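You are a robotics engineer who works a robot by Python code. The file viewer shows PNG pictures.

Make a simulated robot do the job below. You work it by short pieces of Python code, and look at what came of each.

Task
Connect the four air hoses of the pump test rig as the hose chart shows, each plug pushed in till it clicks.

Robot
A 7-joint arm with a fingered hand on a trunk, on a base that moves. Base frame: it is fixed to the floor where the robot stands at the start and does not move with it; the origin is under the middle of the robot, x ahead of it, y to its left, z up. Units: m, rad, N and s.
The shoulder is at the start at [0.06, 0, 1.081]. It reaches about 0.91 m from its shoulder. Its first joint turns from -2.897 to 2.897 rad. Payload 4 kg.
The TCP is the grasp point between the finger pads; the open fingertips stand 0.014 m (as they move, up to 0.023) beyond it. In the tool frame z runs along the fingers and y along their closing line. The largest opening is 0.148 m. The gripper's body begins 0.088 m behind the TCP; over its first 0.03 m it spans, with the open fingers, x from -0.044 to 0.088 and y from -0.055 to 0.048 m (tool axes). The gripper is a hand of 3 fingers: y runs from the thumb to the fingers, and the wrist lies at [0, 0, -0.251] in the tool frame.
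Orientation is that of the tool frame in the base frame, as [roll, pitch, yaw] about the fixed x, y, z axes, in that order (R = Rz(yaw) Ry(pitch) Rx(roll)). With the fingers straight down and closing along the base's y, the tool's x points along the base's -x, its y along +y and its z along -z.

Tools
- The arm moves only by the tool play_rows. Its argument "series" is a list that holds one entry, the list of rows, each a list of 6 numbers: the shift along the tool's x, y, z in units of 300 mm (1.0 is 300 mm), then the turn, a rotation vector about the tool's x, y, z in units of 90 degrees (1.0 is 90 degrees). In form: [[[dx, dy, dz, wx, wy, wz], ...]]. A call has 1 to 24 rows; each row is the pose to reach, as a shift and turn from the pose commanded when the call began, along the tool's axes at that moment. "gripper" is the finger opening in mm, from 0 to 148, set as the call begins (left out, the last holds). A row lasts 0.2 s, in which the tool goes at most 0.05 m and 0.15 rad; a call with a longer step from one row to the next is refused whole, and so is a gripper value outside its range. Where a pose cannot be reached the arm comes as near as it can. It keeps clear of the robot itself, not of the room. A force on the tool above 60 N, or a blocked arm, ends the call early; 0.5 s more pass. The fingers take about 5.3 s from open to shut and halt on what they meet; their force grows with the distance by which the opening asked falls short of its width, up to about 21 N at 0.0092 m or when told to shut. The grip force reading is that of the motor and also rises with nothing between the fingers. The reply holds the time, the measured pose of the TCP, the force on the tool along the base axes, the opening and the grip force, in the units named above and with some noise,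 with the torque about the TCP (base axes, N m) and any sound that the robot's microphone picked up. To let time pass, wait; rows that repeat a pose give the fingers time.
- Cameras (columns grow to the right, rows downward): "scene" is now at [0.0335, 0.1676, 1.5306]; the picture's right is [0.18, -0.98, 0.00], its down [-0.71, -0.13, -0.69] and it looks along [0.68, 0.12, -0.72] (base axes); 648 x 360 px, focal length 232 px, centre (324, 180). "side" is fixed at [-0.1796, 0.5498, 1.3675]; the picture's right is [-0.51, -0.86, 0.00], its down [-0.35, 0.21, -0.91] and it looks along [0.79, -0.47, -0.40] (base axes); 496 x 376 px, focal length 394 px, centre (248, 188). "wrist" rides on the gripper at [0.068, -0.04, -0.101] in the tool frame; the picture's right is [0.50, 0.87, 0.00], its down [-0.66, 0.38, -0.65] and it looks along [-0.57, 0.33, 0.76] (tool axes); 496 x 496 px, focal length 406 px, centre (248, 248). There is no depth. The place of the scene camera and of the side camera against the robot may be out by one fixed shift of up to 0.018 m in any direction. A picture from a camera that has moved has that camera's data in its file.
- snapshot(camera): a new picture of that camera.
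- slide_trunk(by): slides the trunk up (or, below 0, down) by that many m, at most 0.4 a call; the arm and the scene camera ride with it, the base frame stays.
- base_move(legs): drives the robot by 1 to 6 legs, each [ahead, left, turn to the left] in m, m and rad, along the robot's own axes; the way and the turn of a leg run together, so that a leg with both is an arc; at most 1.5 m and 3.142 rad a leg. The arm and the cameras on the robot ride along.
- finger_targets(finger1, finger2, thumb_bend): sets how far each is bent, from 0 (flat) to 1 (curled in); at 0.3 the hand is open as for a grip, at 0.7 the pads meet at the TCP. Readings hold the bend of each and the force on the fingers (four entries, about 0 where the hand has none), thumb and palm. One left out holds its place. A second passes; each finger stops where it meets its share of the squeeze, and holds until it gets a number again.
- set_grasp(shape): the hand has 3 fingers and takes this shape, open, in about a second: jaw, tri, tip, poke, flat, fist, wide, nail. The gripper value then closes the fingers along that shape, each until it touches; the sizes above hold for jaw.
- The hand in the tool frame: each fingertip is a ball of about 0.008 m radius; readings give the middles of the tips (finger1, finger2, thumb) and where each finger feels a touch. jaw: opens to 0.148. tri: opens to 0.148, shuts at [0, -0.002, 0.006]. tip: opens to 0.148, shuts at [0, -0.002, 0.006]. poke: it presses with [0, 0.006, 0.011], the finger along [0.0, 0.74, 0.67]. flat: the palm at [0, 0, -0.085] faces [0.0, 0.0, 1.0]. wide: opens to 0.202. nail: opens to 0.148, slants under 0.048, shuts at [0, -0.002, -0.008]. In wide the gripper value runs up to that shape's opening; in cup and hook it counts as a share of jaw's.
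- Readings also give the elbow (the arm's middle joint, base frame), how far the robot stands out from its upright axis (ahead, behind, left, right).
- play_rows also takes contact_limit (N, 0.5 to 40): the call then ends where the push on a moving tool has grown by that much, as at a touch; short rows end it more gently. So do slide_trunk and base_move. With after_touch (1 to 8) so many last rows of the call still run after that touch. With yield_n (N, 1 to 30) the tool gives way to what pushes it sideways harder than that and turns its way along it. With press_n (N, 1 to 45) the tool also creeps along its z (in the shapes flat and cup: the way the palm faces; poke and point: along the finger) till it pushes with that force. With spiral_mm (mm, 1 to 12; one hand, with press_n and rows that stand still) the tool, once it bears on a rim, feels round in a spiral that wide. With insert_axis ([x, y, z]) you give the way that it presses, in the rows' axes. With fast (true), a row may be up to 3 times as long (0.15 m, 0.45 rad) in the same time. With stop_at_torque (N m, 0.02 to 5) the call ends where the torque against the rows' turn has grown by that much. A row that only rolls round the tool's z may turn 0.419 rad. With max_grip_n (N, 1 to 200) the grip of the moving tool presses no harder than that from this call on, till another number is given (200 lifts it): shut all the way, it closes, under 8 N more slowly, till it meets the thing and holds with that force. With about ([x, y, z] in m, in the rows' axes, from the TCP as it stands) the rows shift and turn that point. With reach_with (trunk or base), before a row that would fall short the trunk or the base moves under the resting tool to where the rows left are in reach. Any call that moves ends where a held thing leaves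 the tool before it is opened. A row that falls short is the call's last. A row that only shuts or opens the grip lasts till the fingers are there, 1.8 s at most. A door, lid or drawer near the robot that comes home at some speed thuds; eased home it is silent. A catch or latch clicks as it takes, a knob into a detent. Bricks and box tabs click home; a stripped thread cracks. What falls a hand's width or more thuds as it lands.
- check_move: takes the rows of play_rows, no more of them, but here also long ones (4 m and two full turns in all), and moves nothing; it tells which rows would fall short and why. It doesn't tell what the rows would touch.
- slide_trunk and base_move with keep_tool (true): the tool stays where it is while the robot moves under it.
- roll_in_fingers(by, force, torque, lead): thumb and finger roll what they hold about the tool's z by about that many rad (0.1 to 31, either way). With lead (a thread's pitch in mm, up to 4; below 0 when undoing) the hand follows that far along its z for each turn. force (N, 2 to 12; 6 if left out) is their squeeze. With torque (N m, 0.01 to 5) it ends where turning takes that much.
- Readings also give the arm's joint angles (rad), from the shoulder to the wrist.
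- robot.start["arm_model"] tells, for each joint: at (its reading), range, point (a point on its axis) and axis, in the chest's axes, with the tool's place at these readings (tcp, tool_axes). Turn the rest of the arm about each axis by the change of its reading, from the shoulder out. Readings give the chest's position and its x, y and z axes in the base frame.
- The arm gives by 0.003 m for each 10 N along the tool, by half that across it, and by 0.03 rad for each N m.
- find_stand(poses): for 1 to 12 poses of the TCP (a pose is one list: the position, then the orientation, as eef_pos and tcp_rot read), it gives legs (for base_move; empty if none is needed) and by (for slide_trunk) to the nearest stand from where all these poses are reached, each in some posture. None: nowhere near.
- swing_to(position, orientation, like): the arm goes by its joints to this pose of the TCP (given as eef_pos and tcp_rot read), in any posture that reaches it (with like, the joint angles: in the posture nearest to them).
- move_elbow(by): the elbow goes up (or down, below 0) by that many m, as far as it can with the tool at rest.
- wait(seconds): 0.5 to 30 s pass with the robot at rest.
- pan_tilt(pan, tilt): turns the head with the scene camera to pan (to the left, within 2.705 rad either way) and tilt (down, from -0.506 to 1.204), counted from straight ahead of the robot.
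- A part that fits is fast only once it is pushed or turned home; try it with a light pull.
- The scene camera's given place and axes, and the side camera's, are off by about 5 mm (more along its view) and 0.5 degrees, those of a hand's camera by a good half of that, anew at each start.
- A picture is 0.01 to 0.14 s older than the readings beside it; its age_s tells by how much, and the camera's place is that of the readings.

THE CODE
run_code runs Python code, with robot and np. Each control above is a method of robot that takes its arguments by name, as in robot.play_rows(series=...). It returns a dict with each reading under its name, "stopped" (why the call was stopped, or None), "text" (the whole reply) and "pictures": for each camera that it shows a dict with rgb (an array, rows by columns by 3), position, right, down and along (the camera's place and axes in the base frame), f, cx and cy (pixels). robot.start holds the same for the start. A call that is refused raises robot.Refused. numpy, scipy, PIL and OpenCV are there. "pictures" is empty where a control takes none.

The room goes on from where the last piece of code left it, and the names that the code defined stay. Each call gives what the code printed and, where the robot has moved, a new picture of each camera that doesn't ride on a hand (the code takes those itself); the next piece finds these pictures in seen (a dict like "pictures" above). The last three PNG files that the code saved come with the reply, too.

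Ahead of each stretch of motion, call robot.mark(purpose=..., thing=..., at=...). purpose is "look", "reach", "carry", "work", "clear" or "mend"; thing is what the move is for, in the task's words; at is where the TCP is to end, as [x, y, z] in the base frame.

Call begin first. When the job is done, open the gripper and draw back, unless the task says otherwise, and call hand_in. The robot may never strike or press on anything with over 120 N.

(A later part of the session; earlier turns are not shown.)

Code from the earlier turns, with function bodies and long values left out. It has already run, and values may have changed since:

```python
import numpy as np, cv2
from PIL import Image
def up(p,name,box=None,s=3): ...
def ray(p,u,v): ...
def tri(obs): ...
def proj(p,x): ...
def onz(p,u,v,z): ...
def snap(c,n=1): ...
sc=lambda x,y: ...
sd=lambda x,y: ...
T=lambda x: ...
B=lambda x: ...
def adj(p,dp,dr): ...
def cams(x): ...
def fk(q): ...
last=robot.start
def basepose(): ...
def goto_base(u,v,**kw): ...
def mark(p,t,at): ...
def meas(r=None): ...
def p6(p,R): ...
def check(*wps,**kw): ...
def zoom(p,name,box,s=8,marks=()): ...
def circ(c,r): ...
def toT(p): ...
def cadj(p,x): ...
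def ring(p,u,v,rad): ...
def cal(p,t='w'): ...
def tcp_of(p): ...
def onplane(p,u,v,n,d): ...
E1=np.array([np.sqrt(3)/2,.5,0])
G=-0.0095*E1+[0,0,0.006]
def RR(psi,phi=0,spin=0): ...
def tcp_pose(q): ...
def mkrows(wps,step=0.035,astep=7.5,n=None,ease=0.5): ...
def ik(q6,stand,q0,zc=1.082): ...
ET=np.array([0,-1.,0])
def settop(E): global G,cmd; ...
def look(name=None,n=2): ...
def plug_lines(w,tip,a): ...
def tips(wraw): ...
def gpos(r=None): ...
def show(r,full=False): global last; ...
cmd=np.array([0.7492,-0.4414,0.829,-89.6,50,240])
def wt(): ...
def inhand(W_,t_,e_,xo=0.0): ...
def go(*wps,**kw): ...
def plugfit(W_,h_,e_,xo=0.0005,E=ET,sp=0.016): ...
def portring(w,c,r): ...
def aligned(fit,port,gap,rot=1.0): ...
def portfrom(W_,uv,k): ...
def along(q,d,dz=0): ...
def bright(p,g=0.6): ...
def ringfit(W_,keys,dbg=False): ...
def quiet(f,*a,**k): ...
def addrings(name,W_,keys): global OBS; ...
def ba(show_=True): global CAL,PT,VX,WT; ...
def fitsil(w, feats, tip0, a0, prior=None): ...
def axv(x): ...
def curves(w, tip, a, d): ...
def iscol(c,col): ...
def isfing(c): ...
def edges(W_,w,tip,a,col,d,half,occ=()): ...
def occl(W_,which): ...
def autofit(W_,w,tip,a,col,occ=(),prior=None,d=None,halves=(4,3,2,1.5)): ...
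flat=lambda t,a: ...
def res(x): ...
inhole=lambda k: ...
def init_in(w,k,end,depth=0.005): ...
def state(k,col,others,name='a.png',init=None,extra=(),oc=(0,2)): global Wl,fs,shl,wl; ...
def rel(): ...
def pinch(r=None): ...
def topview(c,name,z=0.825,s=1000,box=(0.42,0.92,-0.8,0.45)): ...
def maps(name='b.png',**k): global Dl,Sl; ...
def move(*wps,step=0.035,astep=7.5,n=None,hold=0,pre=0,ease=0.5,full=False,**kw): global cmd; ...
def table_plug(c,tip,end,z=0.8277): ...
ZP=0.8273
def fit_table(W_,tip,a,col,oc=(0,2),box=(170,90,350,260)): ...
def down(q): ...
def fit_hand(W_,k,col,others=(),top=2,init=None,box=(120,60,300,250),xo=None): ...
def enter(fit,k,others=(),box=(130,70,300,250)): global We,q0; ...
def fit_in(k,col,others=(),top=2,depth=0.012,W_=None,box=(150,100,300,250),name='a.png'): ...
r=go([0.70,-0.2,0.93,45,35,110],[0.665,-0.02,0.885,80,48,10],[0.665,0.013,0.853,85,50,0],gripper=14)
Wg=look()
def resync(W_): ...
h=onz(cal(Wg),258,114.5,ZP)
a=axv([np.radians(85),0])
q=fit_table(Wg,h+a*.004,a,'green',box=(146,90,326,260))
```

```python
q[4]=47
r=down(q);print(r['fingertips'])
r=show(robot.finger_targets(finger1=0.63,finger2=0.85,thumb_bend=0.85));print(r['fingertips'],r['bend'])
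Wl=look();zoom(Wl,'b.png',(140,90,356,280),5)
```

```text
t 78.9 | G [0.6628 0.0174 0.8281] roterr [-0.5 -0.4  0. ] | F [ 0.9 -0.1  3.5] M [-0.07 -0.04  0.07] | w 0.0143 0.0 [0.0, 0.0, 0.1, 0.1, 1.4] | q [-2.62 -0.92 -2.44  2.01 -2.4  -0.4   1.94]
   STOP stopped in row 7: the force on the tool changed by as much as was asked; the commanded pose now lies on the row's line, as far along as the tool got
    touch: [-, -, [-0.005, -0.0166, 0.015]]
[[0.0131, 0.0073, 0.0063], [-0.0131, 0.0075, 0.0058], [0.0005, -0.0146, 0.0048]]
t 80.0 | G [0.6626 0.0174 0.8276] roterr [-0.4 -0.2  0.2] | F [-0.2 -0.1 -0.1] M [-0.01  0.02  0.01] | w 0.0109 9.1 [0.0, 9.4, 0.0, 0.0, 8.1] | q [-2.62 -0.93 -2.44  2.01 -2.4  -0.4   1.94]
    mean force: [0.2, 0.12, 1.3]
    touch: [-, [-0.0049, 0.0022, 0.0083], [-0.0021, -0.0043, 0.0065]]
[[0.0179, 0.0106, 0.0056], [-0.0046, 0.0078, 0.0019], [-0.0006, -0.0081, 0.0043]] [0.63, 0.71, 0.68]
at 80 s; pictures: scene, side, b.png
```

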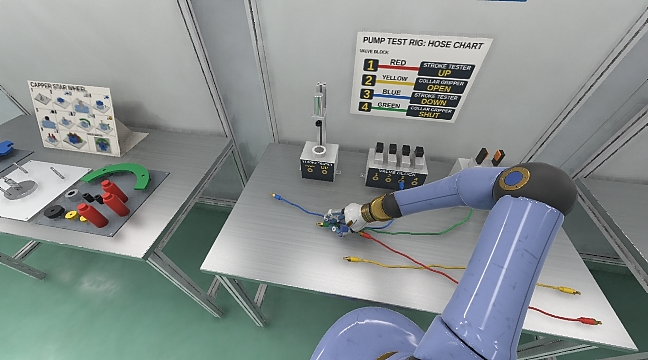

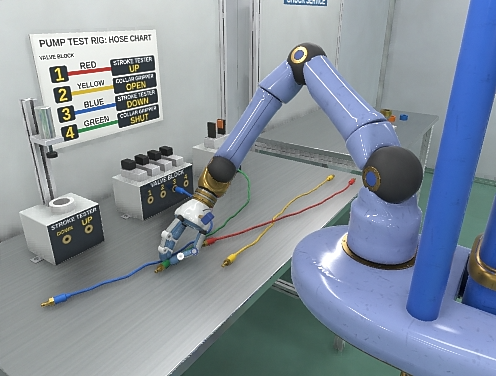

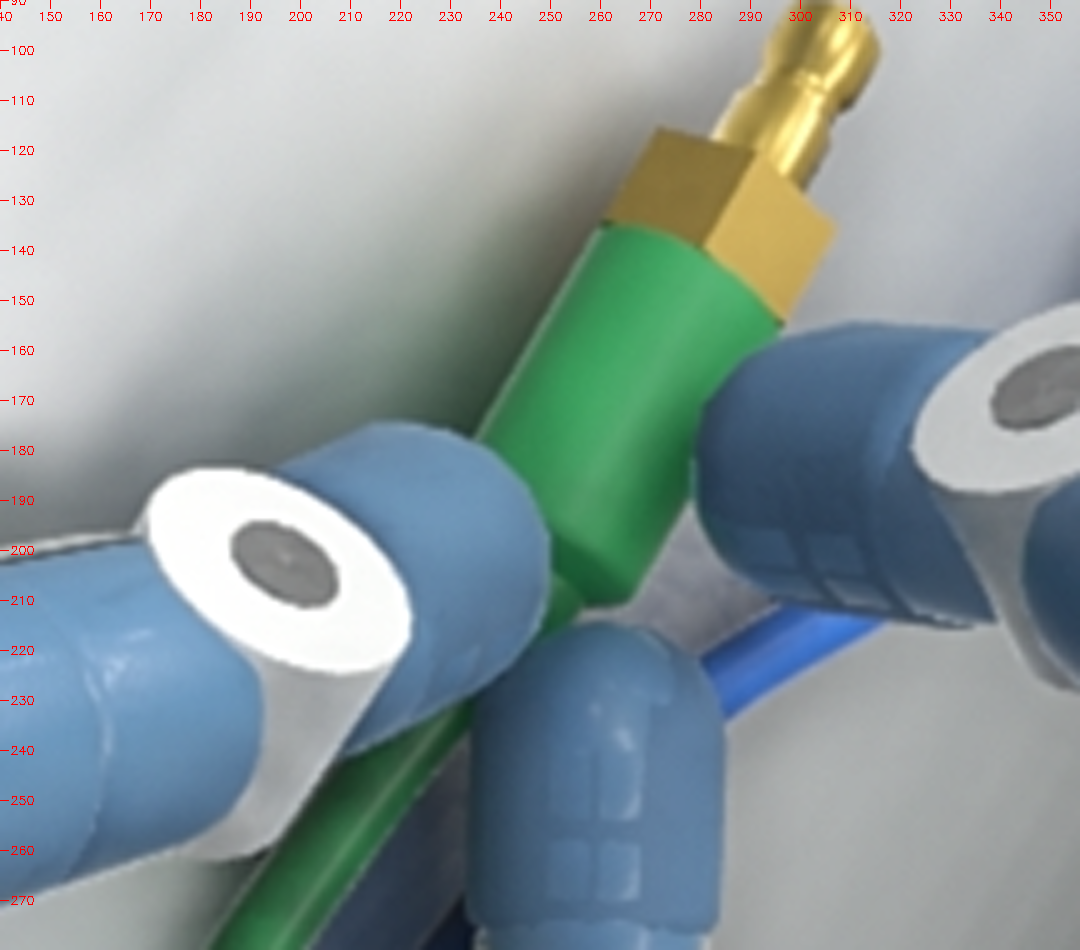

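```python
mark('mend','green hose plug',[0.663,0.019,0.835])
r=move(cmd+[0,0,0.0005,0,0,0],n=1,hold=2,gripper=16)
Wg=look();h=onz(cal(Wg),303,100,ZP)
zoom(Wg,'b.png',(140,70,356,290),5);print(last['fingertips'],cmd)
```

```text
t 81.1 | G [0.6648 0.0167 0.8291] roterr [-0.2 -0.2  0.2] | F [-0.3  0.3  4.4] M [-0.05 -0.02  0.02] | w 0.0165 0.0 [0.1, 0.0, 0.0, 0.1, 2.2] | q [-2.62 -0.92 -2.44  2.01 -2.4  -0.41  1.95]
    mean force: [0.09, 0.42, 3.98]
    touch: [-, -, [-0.0047, -0.019, 0.0139]]
[[0.014, 0.0082, 0.0061], [-0.0141, 0.0094, 0.0061], [-0.0002, -0.0173, 0.0064]] [ 0.6635  0.0186  0.8286 85.3877 47.      0.    ]
at 81 s; pictures: scene, side, b.png
```

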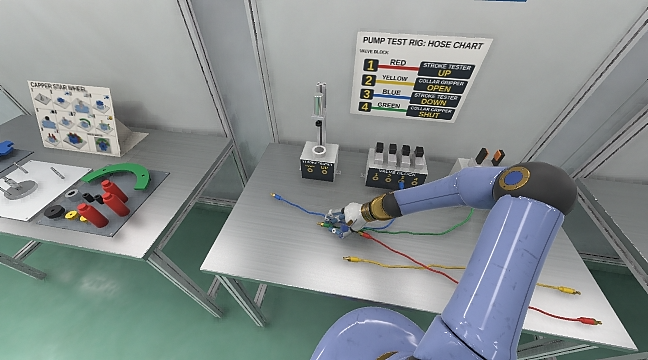

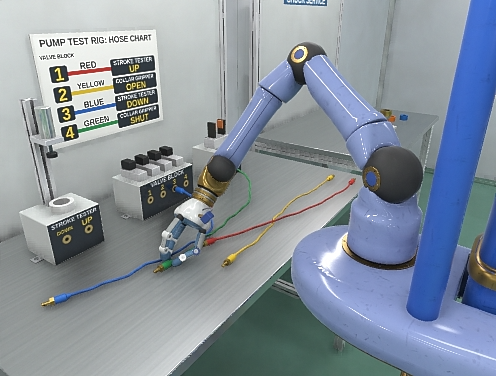

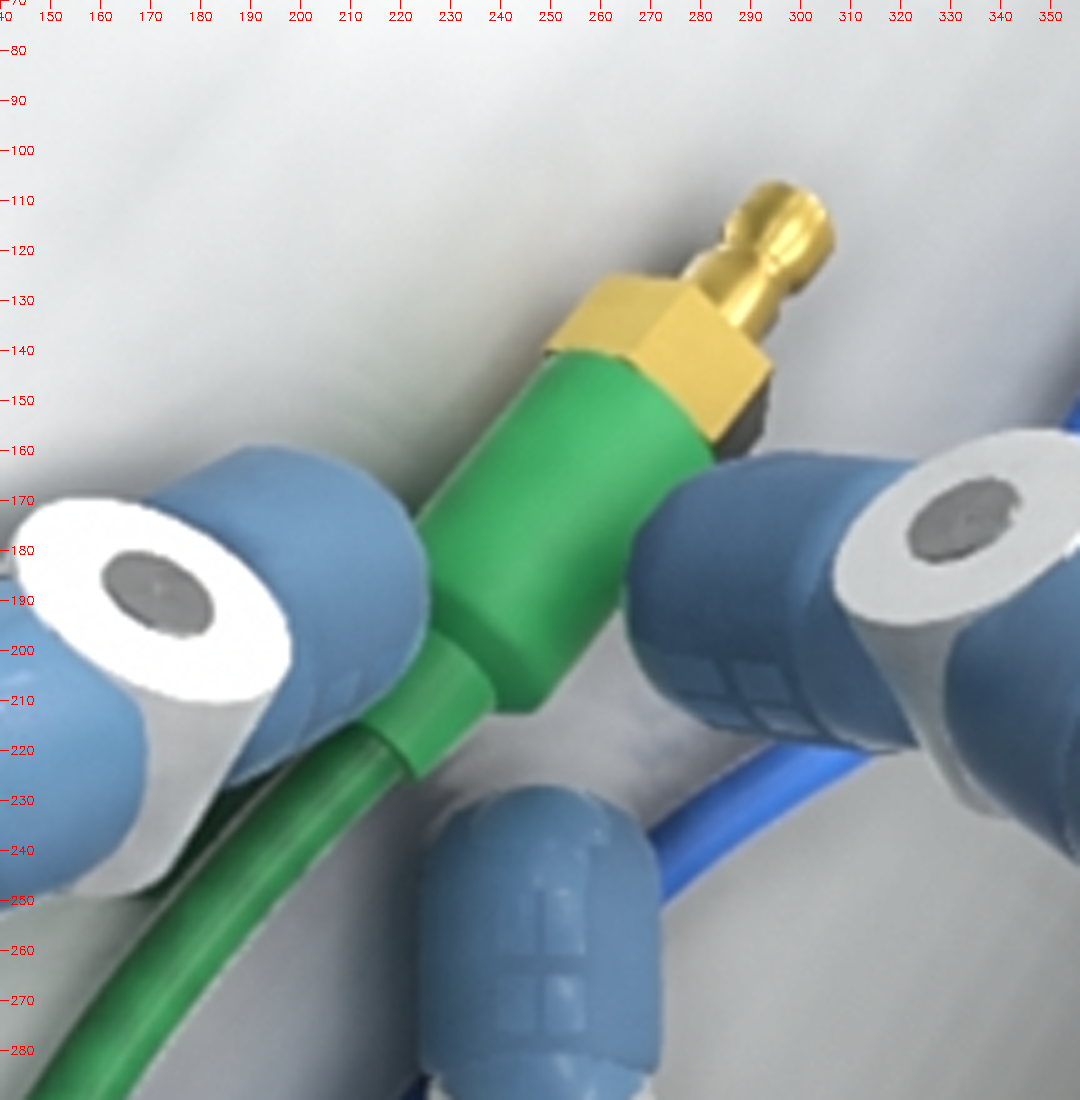

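```python
h=onz(cal(Wg),296,116.5,ZP);a=axv([np.radians(85),0])
q=fit_table(Wg,h+a*.004,a,'green',box=(146,90,326,260))
p,R=tcp_of(Wg);print('G',p+R@G,[p+R@f for f in last['fingertips']],p+R@last['touch'][2])
e2=np.array([-.866,.5,0]);print('dip2',p+R@(e2*.031+[0,0,-.010]),'pip2',p+R@(e2*.049+[0,0,-.04]))
print([onz(cal(Wg),*x,0.823)[:2] for x in [(355,155),(305,219),(272,243)]])
up(Wg,'b.png',None,2);zoom(snap('side',8),'c.png',(140,215,230,285),12)
```

```text
tip [0.6638 0.0732 0.8273] yaw,pitch [87.7  0.1] n 47 rms px 0.54 sd [0.1 0.1 0.1] [0.2 0.1]
grasp [ 0.661   0.0195  0.8272 87.714  47.      0.    ]
G [0.6639 0.0174 0.8281] [array([0.6653, 0.0351, 0.8468]), array([0.6792, 0.0177, 0.8296]), array([0.6492, 0.0194, 0.8283])] [0.6502 0.0215 0.8197]
dip2 [ 0.6895 -0.0004  0.8349] pip2 [ 0.7028 -0.0295  0.8489]
[array([0.7041, 0.0907]), array([0.7002, 0.0487]), array([0.6923, 0.0296])]
at 81 s; pictures: a.png, b.png, c.png
```

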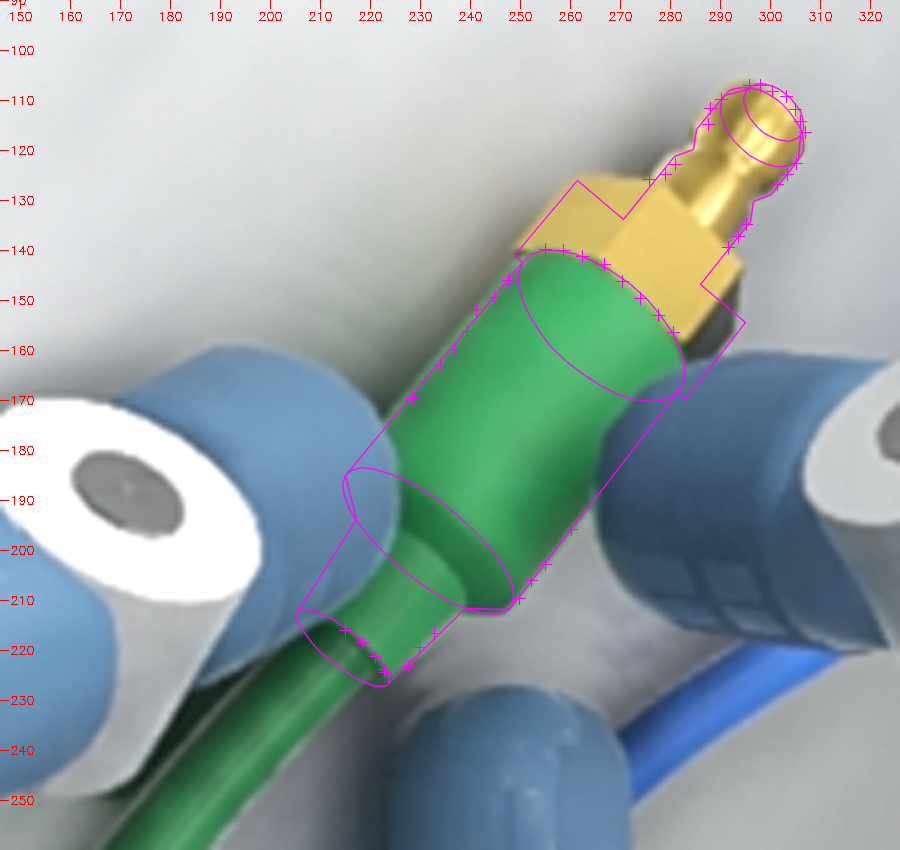

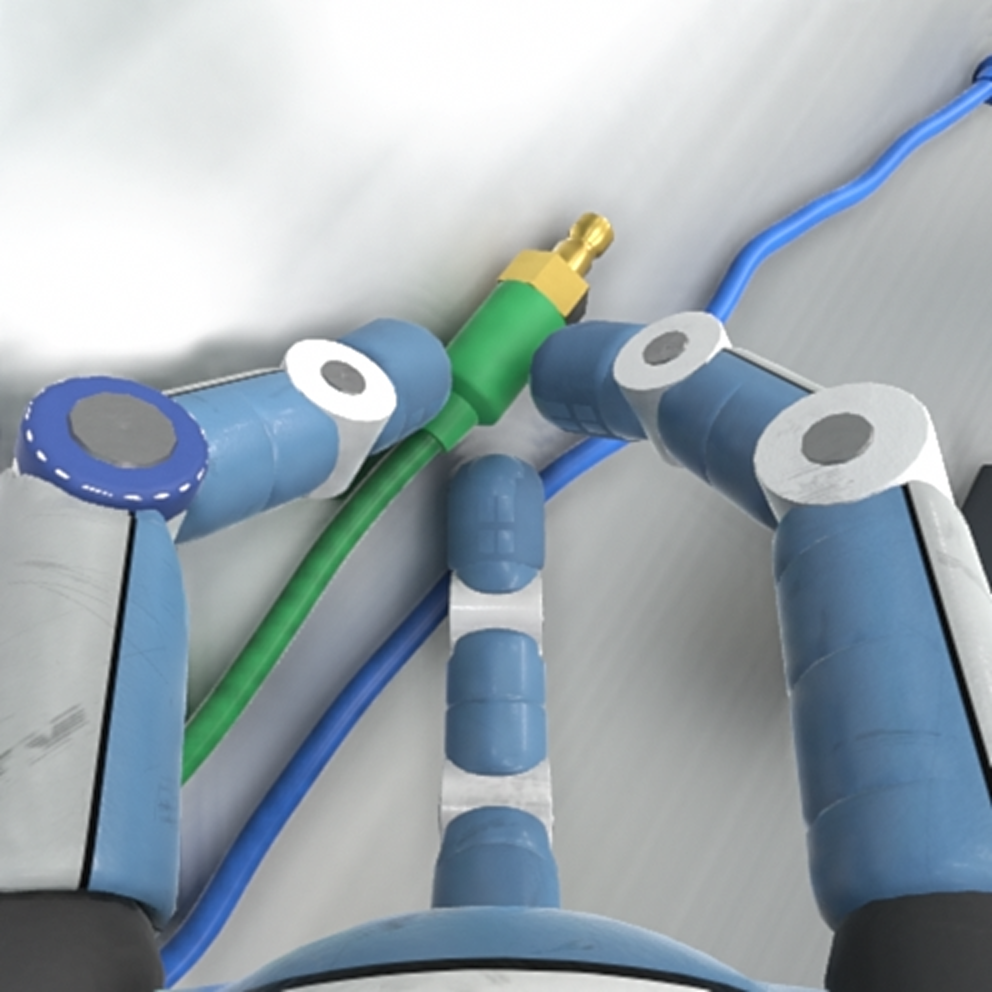

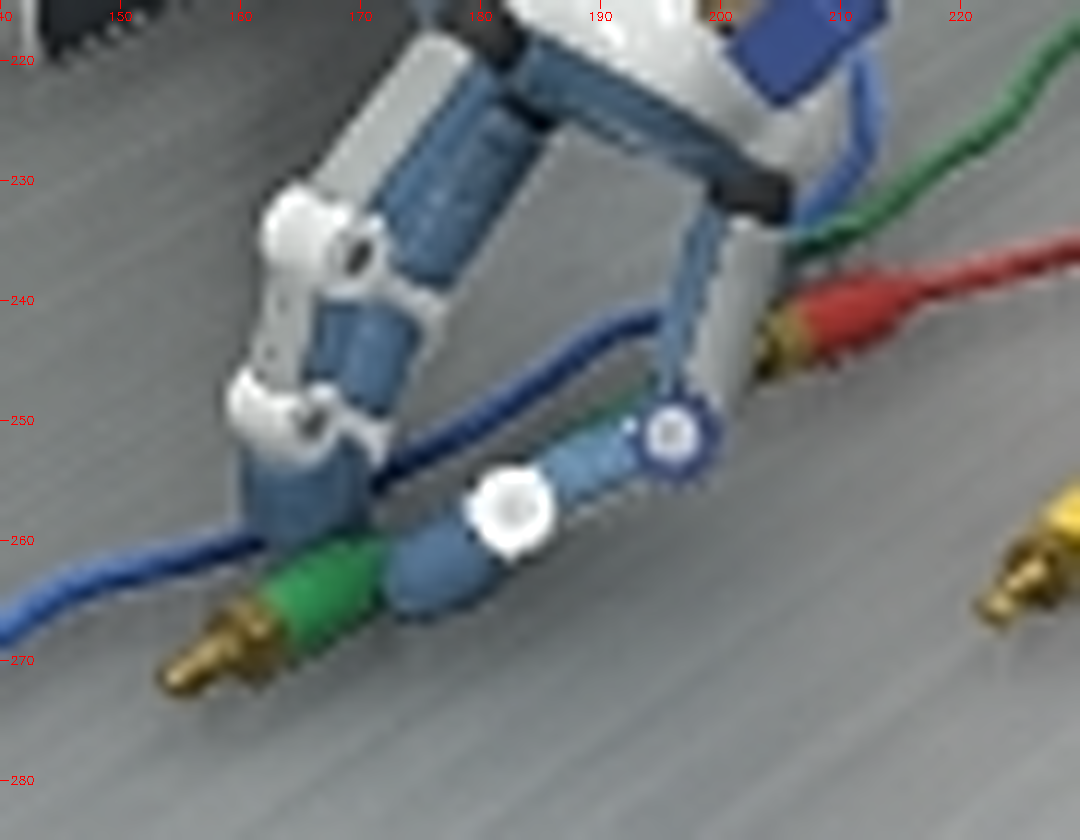

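```python
q[4]=51;q[0]-=0.001;q[1]-=0.0005
a=q.copy();a[2]=0.830;b=q.copy();b[2]=0.8238
r=move(a,b,n=4);print(r['fingertips'])
r=show(robot.finger_targets(finger1=0.637,finger2=0.85,thumb_bend=0.85));print(r['fingertips'],r['bend'])
Wl=look();zoom(Wl,'b.png',(140,80,356,280),5)
```

```text
t 82.5 | G [0.6584 0.0175 0.8258] roterr [-0.4 -0.3 -0.1] | F [-1.1 -0.6 11.5] M [-0.13 -0.08  0.  ] | w 0.0159 0.1 [0.0, 0.1, 0.1, 0.0, 4.8] | q [-2.58 -0.98 -2.42  2.   -2.41 -0.46  1.88]
    touch: [-, -, [-0.0049, -0.016, 0.0139]]
[[0.014, 0.0082, 0.0061], [-0.0112, 0.0104, 0.006], [-0.0001, -0.015, 0.0047]]
t 83.4 | G [0.6585 0.0171 0.824 ] roterr [-0.3 -0.  -0.2] | F [-0.8 -0.6  2.8] M [0.   0.03 0.03] | w 0.0116 9.1 [0.1, 8.7, 0.0, 0.1, 9.6] | q [-2.58 -0.99 -2.42  1.99 -2.41 -0.46  1.88]
    mean force: [0.03, -1.53, 6.21]
    touch: [-, [-0.0039, 0.0027, 0.0082], [-0.0028, -0.0048, 0.0067]]
[[0.0184, 0.0108, 0.006], [-0.0044, 0.0081, 0.0034], [-0.0001, -0.0089, 0.0029]] [0.63, 0.71, 0.68]
at 83 s; pictures: scene, side, b.png
```

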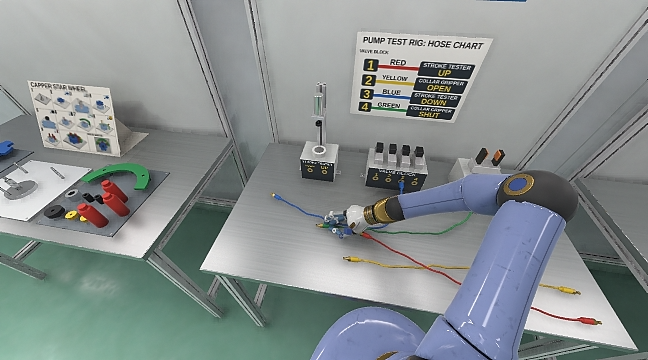

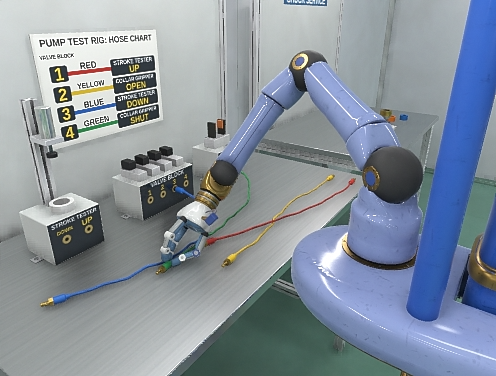

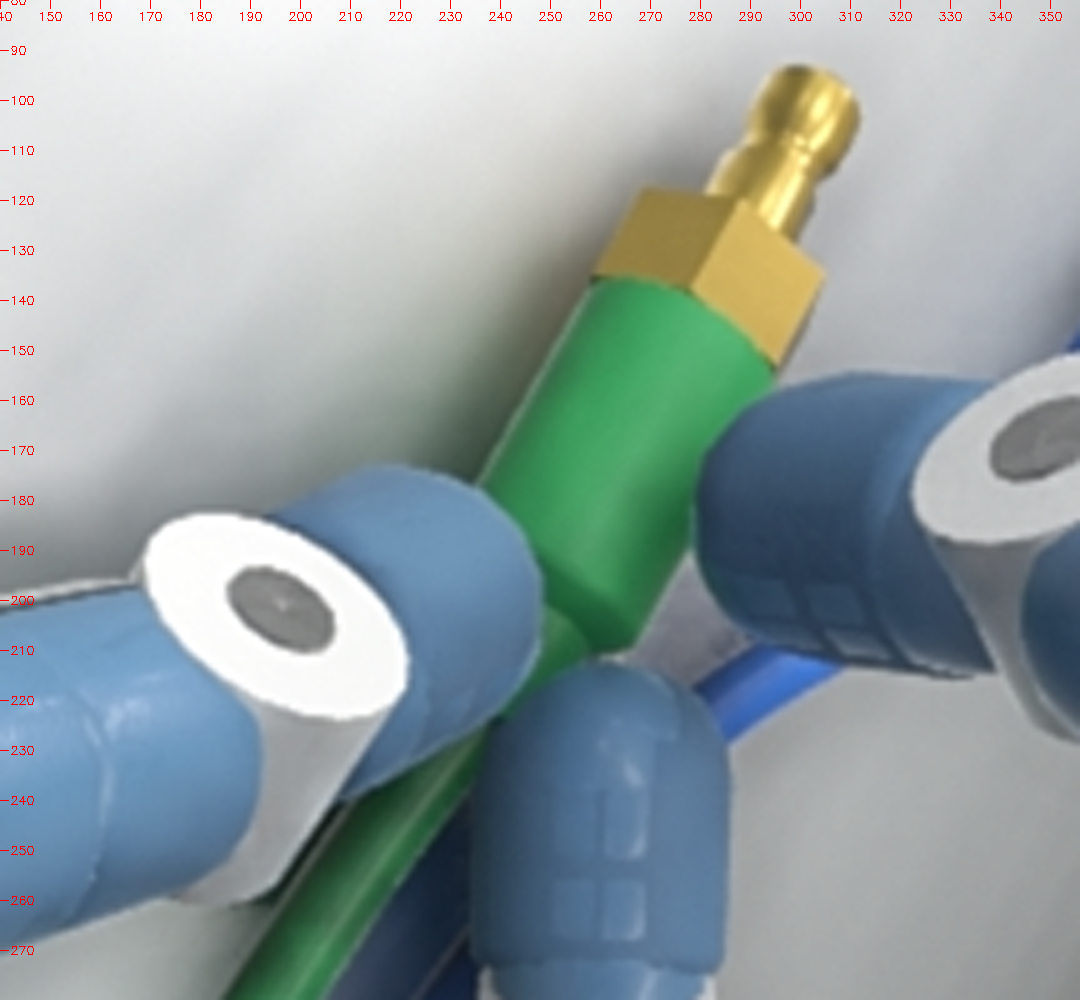

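```python
def pinch(r=None):
    r=r or last;p,R=meas(r);ts=[f for f in r.get('touch',[None]*3) if f is not None]
    return p+R@np.mean(ts,0) if len(ts)==2 else None
mark('carry','green hose plug to valve block port 4',[0.825,-0.271,0.88])
r=go([0.658,0.005,0.885,78,51,0],[0.70,-0.13,0.935,35,51,0],[0.765,-0.262,0.905,3,51,0],[0.808,-0.2712,0.870,0,51,0],step=0.022,astep=6)
print(r['fingertips'],pinch())
Wh=look(n=4);zoom(bright(Wh,.75),'a.png',(196,40,376,250),5);maps()
```

```text
t 87.9 | G [ 0.8071 -0.2731  0.87  ] roterr [-0.4  0.1 -0.2] | F [ 0.7  0.  -0.9] M [-0.    0.02 -0.01] | w 0.0122 8.5 [0.1, 8.0, 0.0, 0.1, 7.8] | q [-1.95 -1.3  -1.87  2.12 -2.48  0.8   2.51]
    touch: [-, [-0.004, 0.0023, 0.0097], [-0.002, -0.0053, 0.0063]]
[[0.0177, 0.0088, 0.0058], [-0.0041, 0.0072, 0.0031], [-0.0001, -0.0089, 0.0029]] [ 0.8125 -0.2733  0.8736]
at 88 s; pictures: scene, side, a.png, b.png
```

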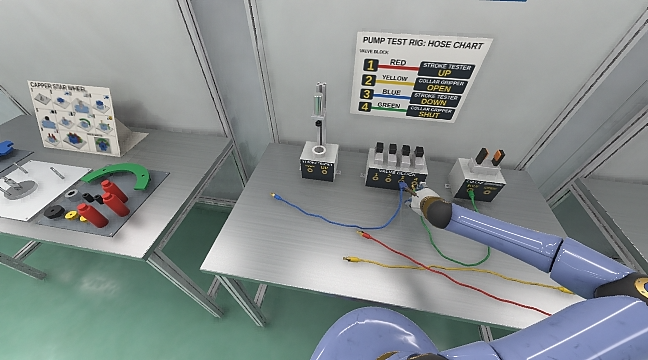

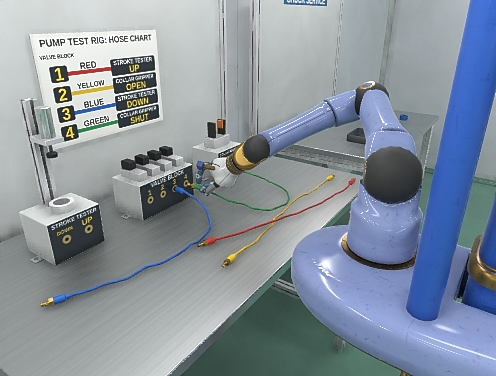

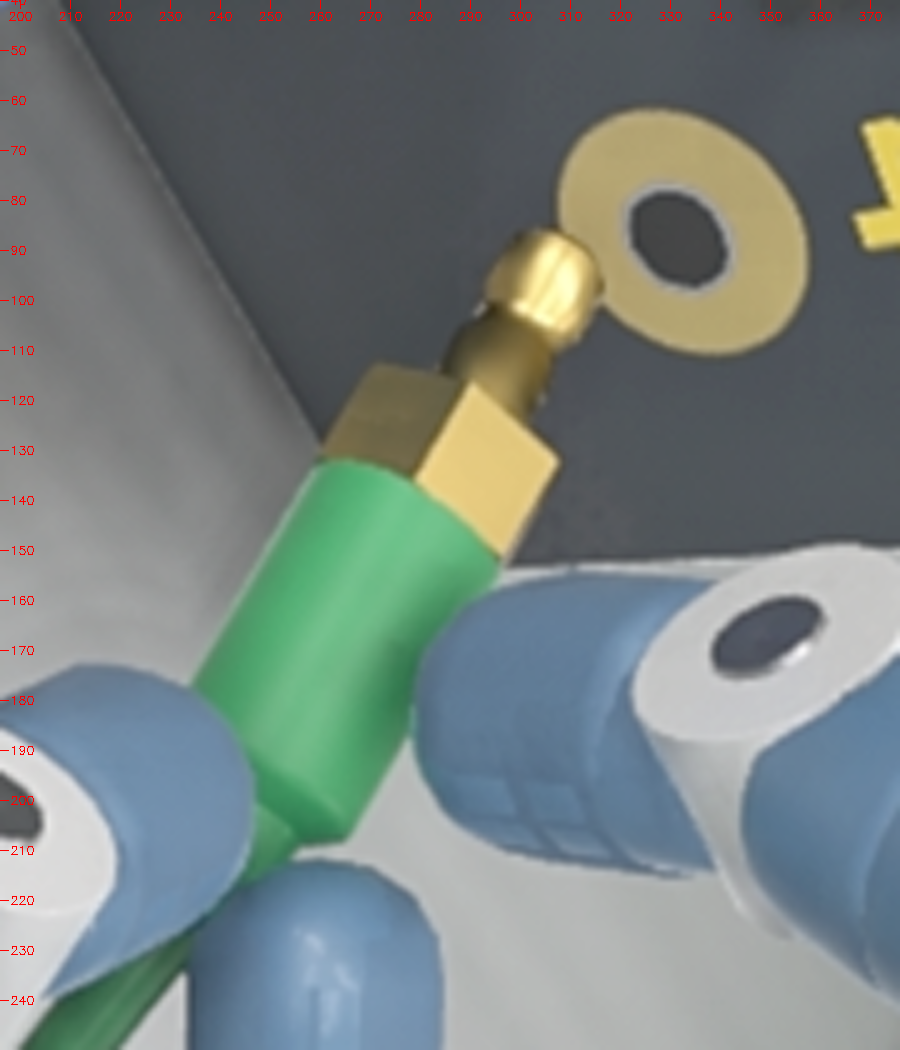

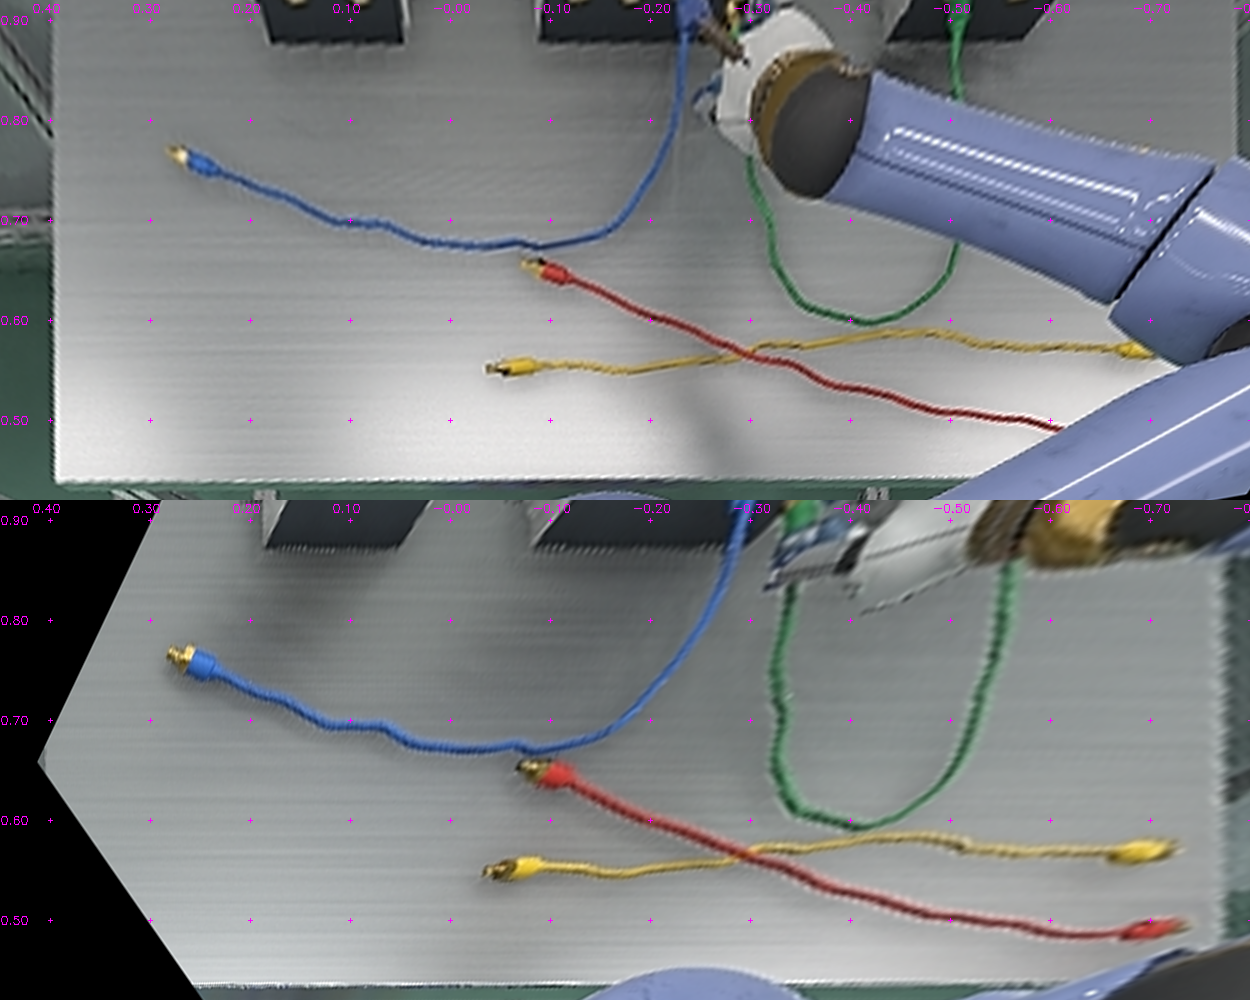

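```python
curves0=curves
def curves(w,tip,a,d):
    out=curves0(w,tip,a,d);s,r=d['s2']+.2,d['rb']-.1
    c=tip-a*s/1000;v=w['position']-c;v=v-a*(v@a);m=v/np.linalg.norm(v);n=np.cross(a,m)
    for th in np.radians([100,110,118,125,-100,-110,-118,-125]):
        P=lambda th:c+r/1000*(m*np.cos(th)+n*np.sin(th));A=proj(w,P(th));t=proj(w,P(th+.01))-A;t/=np.linalg.norm(t);nn=np.array([-t[1],t[0]])
        out.append((A,nn*np.sign(nn@(A-proj(w,c))),'c'))
    return out
fit=fit_hand(Wh,'4','green',top=0,init=(305,97),box=(196,50,376,240))
def cross(k,fit):
    ims=[]
    for c in (Sl,Dl):
        x,y=proj(c,PT[k]).astype(int);zoom(c,'t.jpg',(x-14,y-12,x+20,y+20),16,[proj(c,PT[k]),proj(c,fit[2]-fit[3]*.004),proj(c,fit[2]-fit[3]*.035)]);ims.append(np.array(Image.open('t.jpg')))
    Image.fromarray(np.hstack(ims)).save('c.png')
cross('4',fit)
```

```text
ringfit shift [ 0.0001  0.0009 -0.0018] 42 0.31
tip [ 0.8643 -0.262   0.8754] yaw,pitch [12.4  4.4] n 45 rms px 0.61 sd [0.2 0.2 0.3] [0.3 0.4]
tip-port mm [-17.2   9.2   2.6] pinch s 53.0 above -0.4 xo 0.0002574201505532847
at 88 s; pictures: a.png, c.png
```

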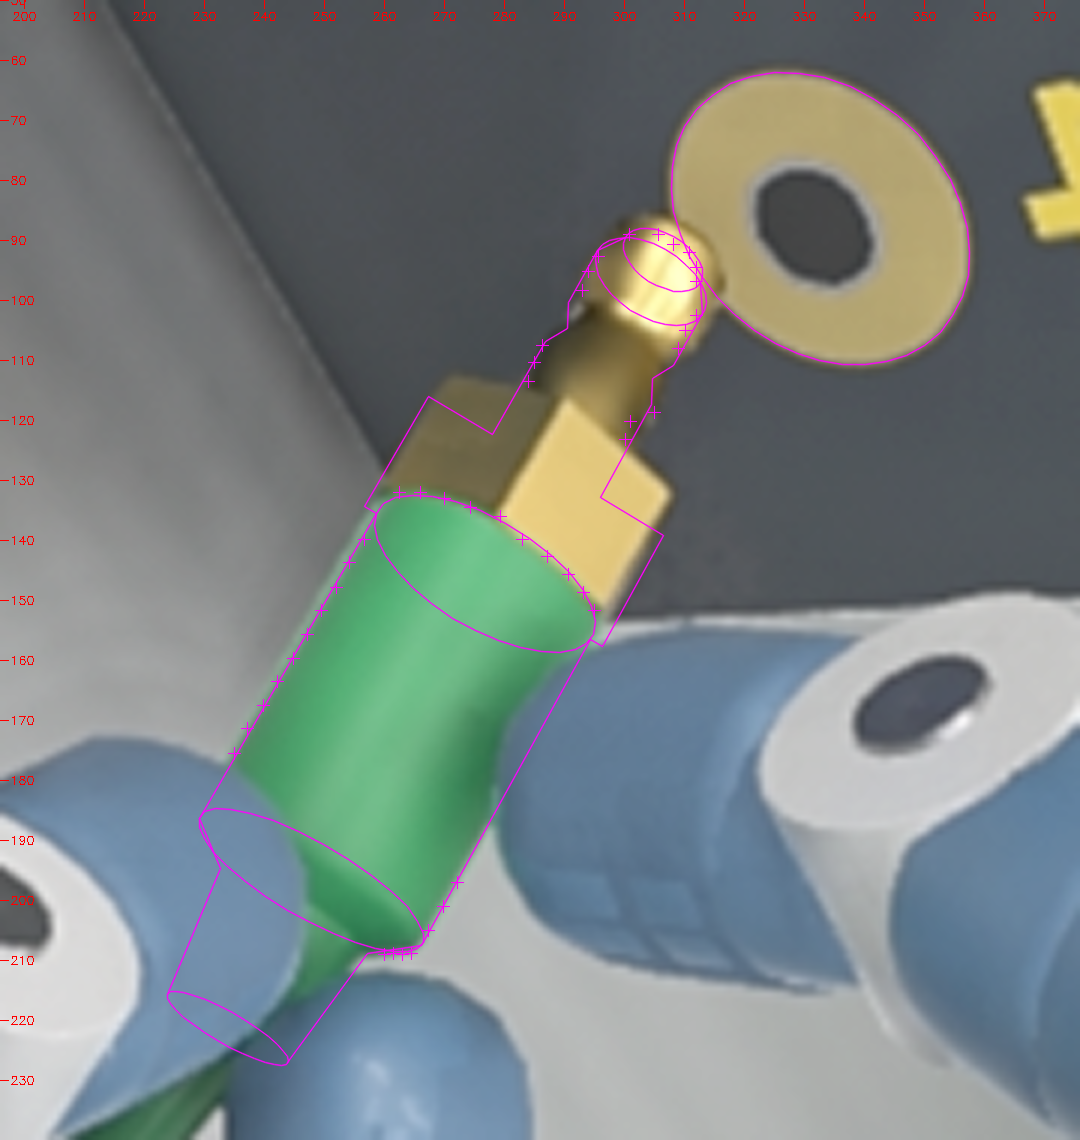

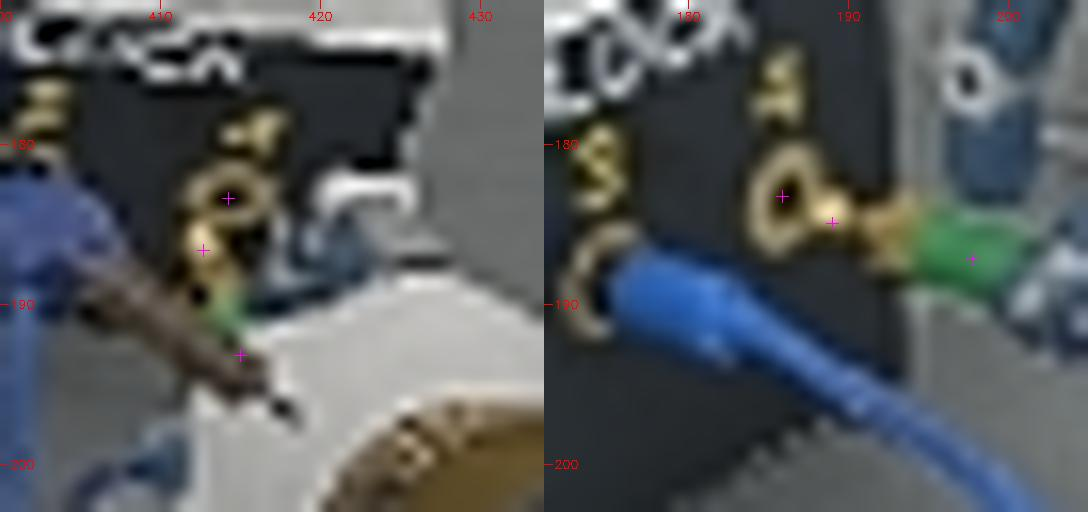

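```python
def fit_hand(W_,k,col,head,others=(),top=2,box=None,xo=None):
    box=box or {2:(120,50,300,245),0:(196,50,376,245)}[top]
    w,sh=ringfit(W_,[k]+list(others));p,R=tcp_of(W_);p=p+sh
    E={2:ET,0:E1}[top];n=np.cross(E,[0,0,-1.]);side=[i for i in range(3) if i!=top]
    ft=np.array(W_['r']['fingertips'])[side].mean(0);tc=np.mean([W_['r']['touch'][i] for i in side],0)
    if xo is None: xo=((ft+tc)/2)@n
    o,d=ray(w,*head);c=p+R@(tc-0.001*E);b=(c-o)@d;h=o+d*(b+np.sqrt(max(0,.049**2-np.sum((c-o)**2)+b*b)));a0=(h-c)/np.linalg.norm(h-c);t0=h+a0*.004
    f=autofit(W_,w,t0,a0,col,occl(W_,[0,2])+[(np.array(head),27)],lambda t,a:np.r_[((R.T@(t-a*.053-p))@n-xo)/.0002,(proj(w,t-a*.0041)-head)/.2],halves=(7,6,5,4,3,2))
    zoom(bright(W_,.75),'a.png',box,5,[portring(w,PT[k],.011)]+plug_lines(w,*f[:2])+list(f[2].values()))
    t,a=R.T@(f[0]-p),R.T@f[1];print('tip-port mm',((f[0]-PT[k])*1000).round(1),'pinch s',((t-tc)@a*1000).round(1),'above',((tc-t)@np.cross(n,a)*1000).round(1),'xo',round(xo,4))
    return t,a,f[0],f[1]
fit=fit_hand(Wh,'4','green',(305,97.3),top=0);cross('4',fit)
```

```text
ringfit shift [ 0.0001  0.0009 -0.0018] 42 0.31
tip [ 0.8627 -0.2596  0.8794] yaw,pitch [15.4  9.1] n 27 rms px 0.3 sd [0.2 0.2 0.3] [0.2 0.3]
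tip-port mm [-18.9  11.6   6.7] pinch s 52.5 above -0.1 xo 0.0003
at 88 s; pictures: a.png, c.png
```

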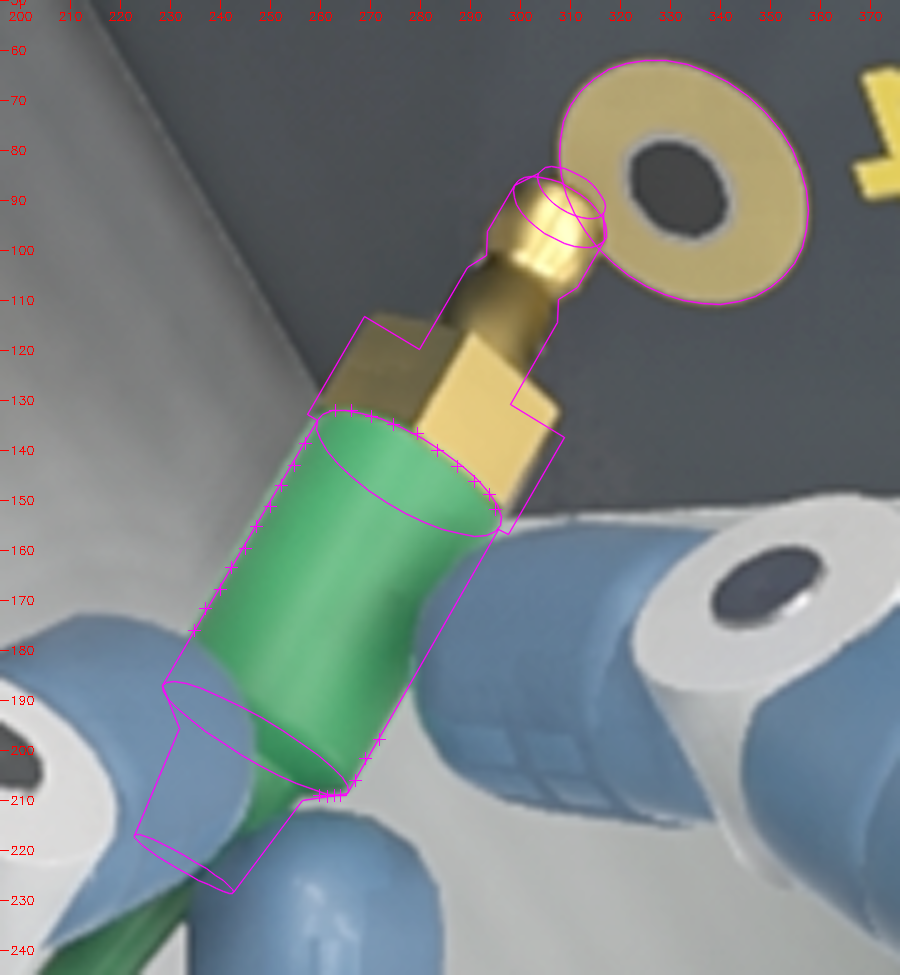

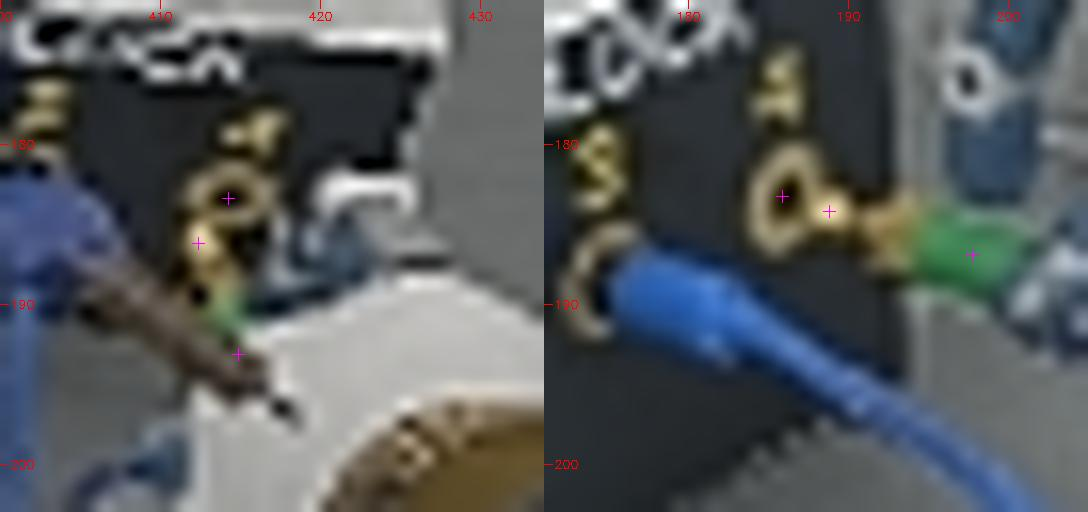

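```python
fit=fit_hand(Wh,'4','green',(304.5,98.3),top=0)
mark('work','green hose plug into valve block port 4',[0.845,-0.271,0.88])
r=go(aligned(fit,PT['4'],0.004),n=5)
Wh=look(n=4);zoom(bright(Wh,.75),'a.png',(246,60,346,160),9);Sl=cal(snap('scene',5),'s');Dl=cal(snap('side',5),'d');up(Wh,'b.png',None,2)
```

```text
ringfit shift [ 0.0001  0.0009 -0.0018] 42 0.31
tip [ 0.8631 -0.2602  0.8786] yaw,pitch [14.6  8.2] n 27 rms px 0.3 sd [0.2 0.2 0.3] [0.2 0.3]
tip-port mm [-18.4  11.    5.8] pinch s 52.6 above -0.1 xo 0.0003
t 89.2 | G [ 0.8185 -0.269   0.8728] roterr [ 0.   0.2 -0.1] | F [-0.4  0.6 -0.4] M [ 0.04 -0.04 -0.02] | w 0.0122 7.8 [0.1, 8.1, 0.0, 0.0, 8.0] | q [-2.12 -1.24 -1.85  2.   -2.19  1.02  2.58]
    touch: [-, [-0.0038, 0.0013, 0.0083], [-0.0023, -0.0055, 0.0058]]
at 89 s; pictures: scene, side, a.png, b.png
```

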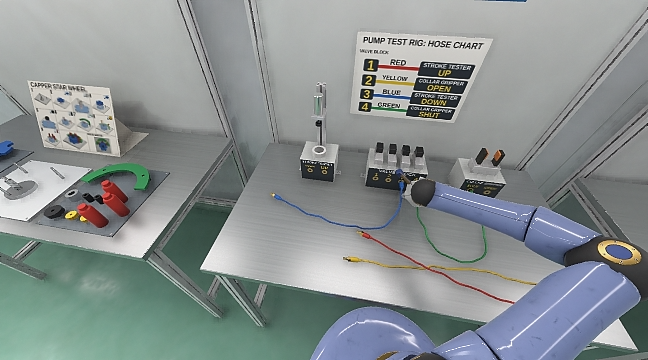

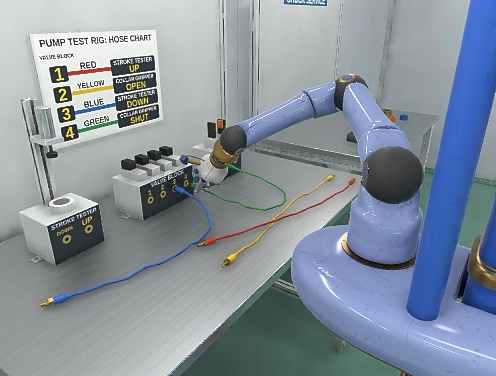

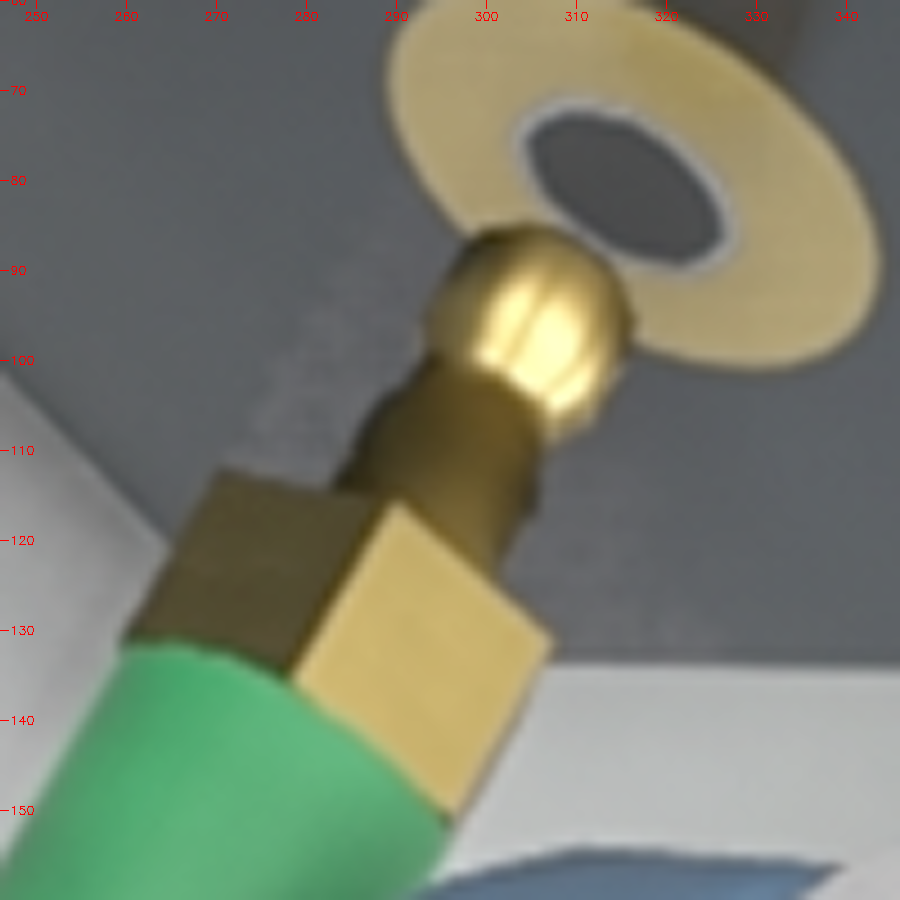

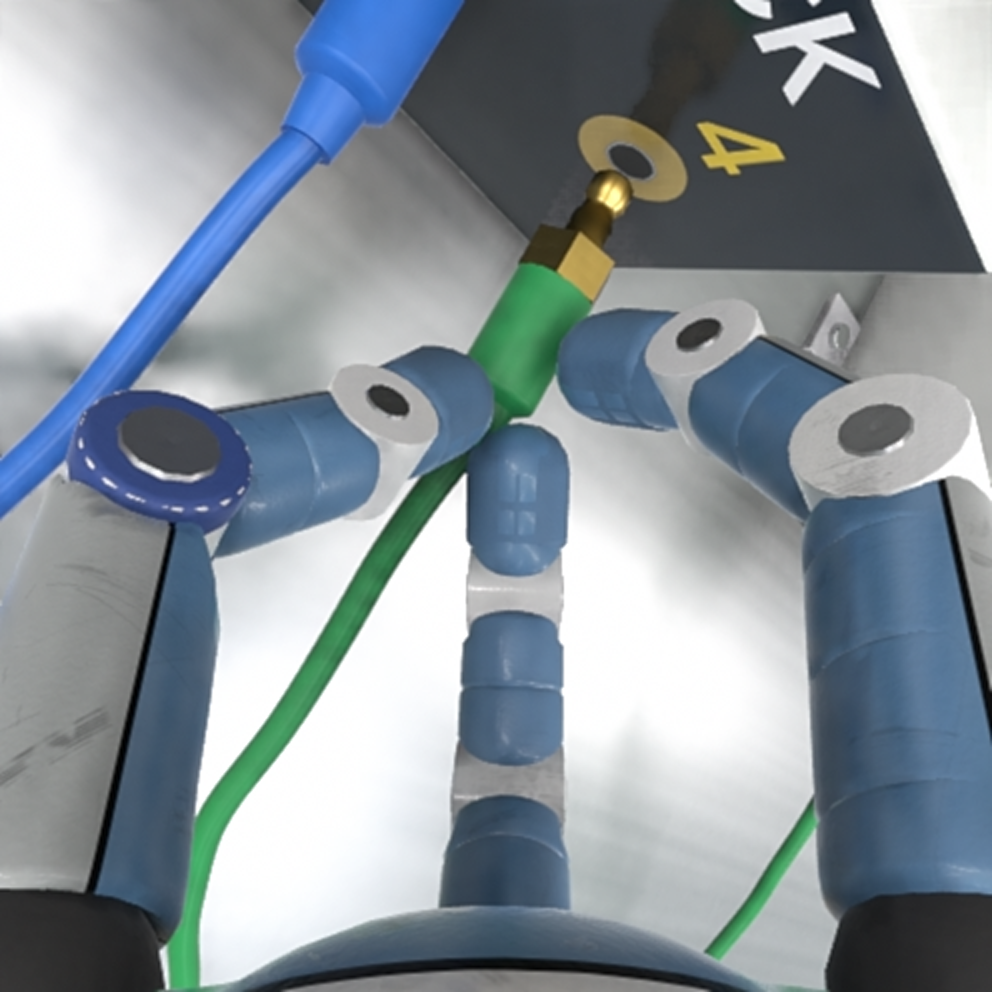

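```python
fit=fit_hand(Wh,'4','green',(304.6,97.7),top=0);cross('4',fit)
q0=aligned(fit,PT['4'],0.0,0);print(q0-cmd)
assert np.linalg.norm((q0-cmd)[1:3])<0.003
r=move(along(q0,-0.001),along(q0,0.0065),step=0.002,ease=0,contact_limit=4);print('went',(cmd-q0)[:3],pinch())
Wl=look();zoom(bright(Wl,.75),'b.png',(196,50,376,245),5)
```

```text
ringfit shift [-0.0004  0.0012 -0.0021] 39 0.44
tip [ 0.8769 -0.27    0.8737] yaw,pitch [0.1 0.6] n 22 rms px 0.31 sd [0.1 0.2 0.3] [0.2 0.3]
tip-port mm [-4.6  1.2  1. ] pinch s 53.2 above 0.0 xo 0.0001
[ 0.0046 -0.0012 -0.001   0.      0.      0.    ]
t 91.5 | G [ 0.8286 -0.2704  0.8723] roterr [-0.   0.1 -0.1] | F [-0.7  0.1 -0.3] M [-0.01  0.   -0.03] | w 0.0122 8.3 [0.0, 8.3, 0.0, 0.1, 8.4] | q [-2.14 -1.25 -1.85  1.96 -2.18  1.01  2.56]
   STOP stopped in row 6: the force on the tool changed by as much as was asked; the commanded pose now lies on the row's line, as far along as the tool got
    touch: [-, [-0.0035, 0.0019, 0.0092], [-0.001, -0.005, 0.0065]]
went [0.004 0.    0.   ] [ 0.8347 -0.2718  0.8755]
at 91 s; pictures: scene, side, a.png, c.png, b.png
```

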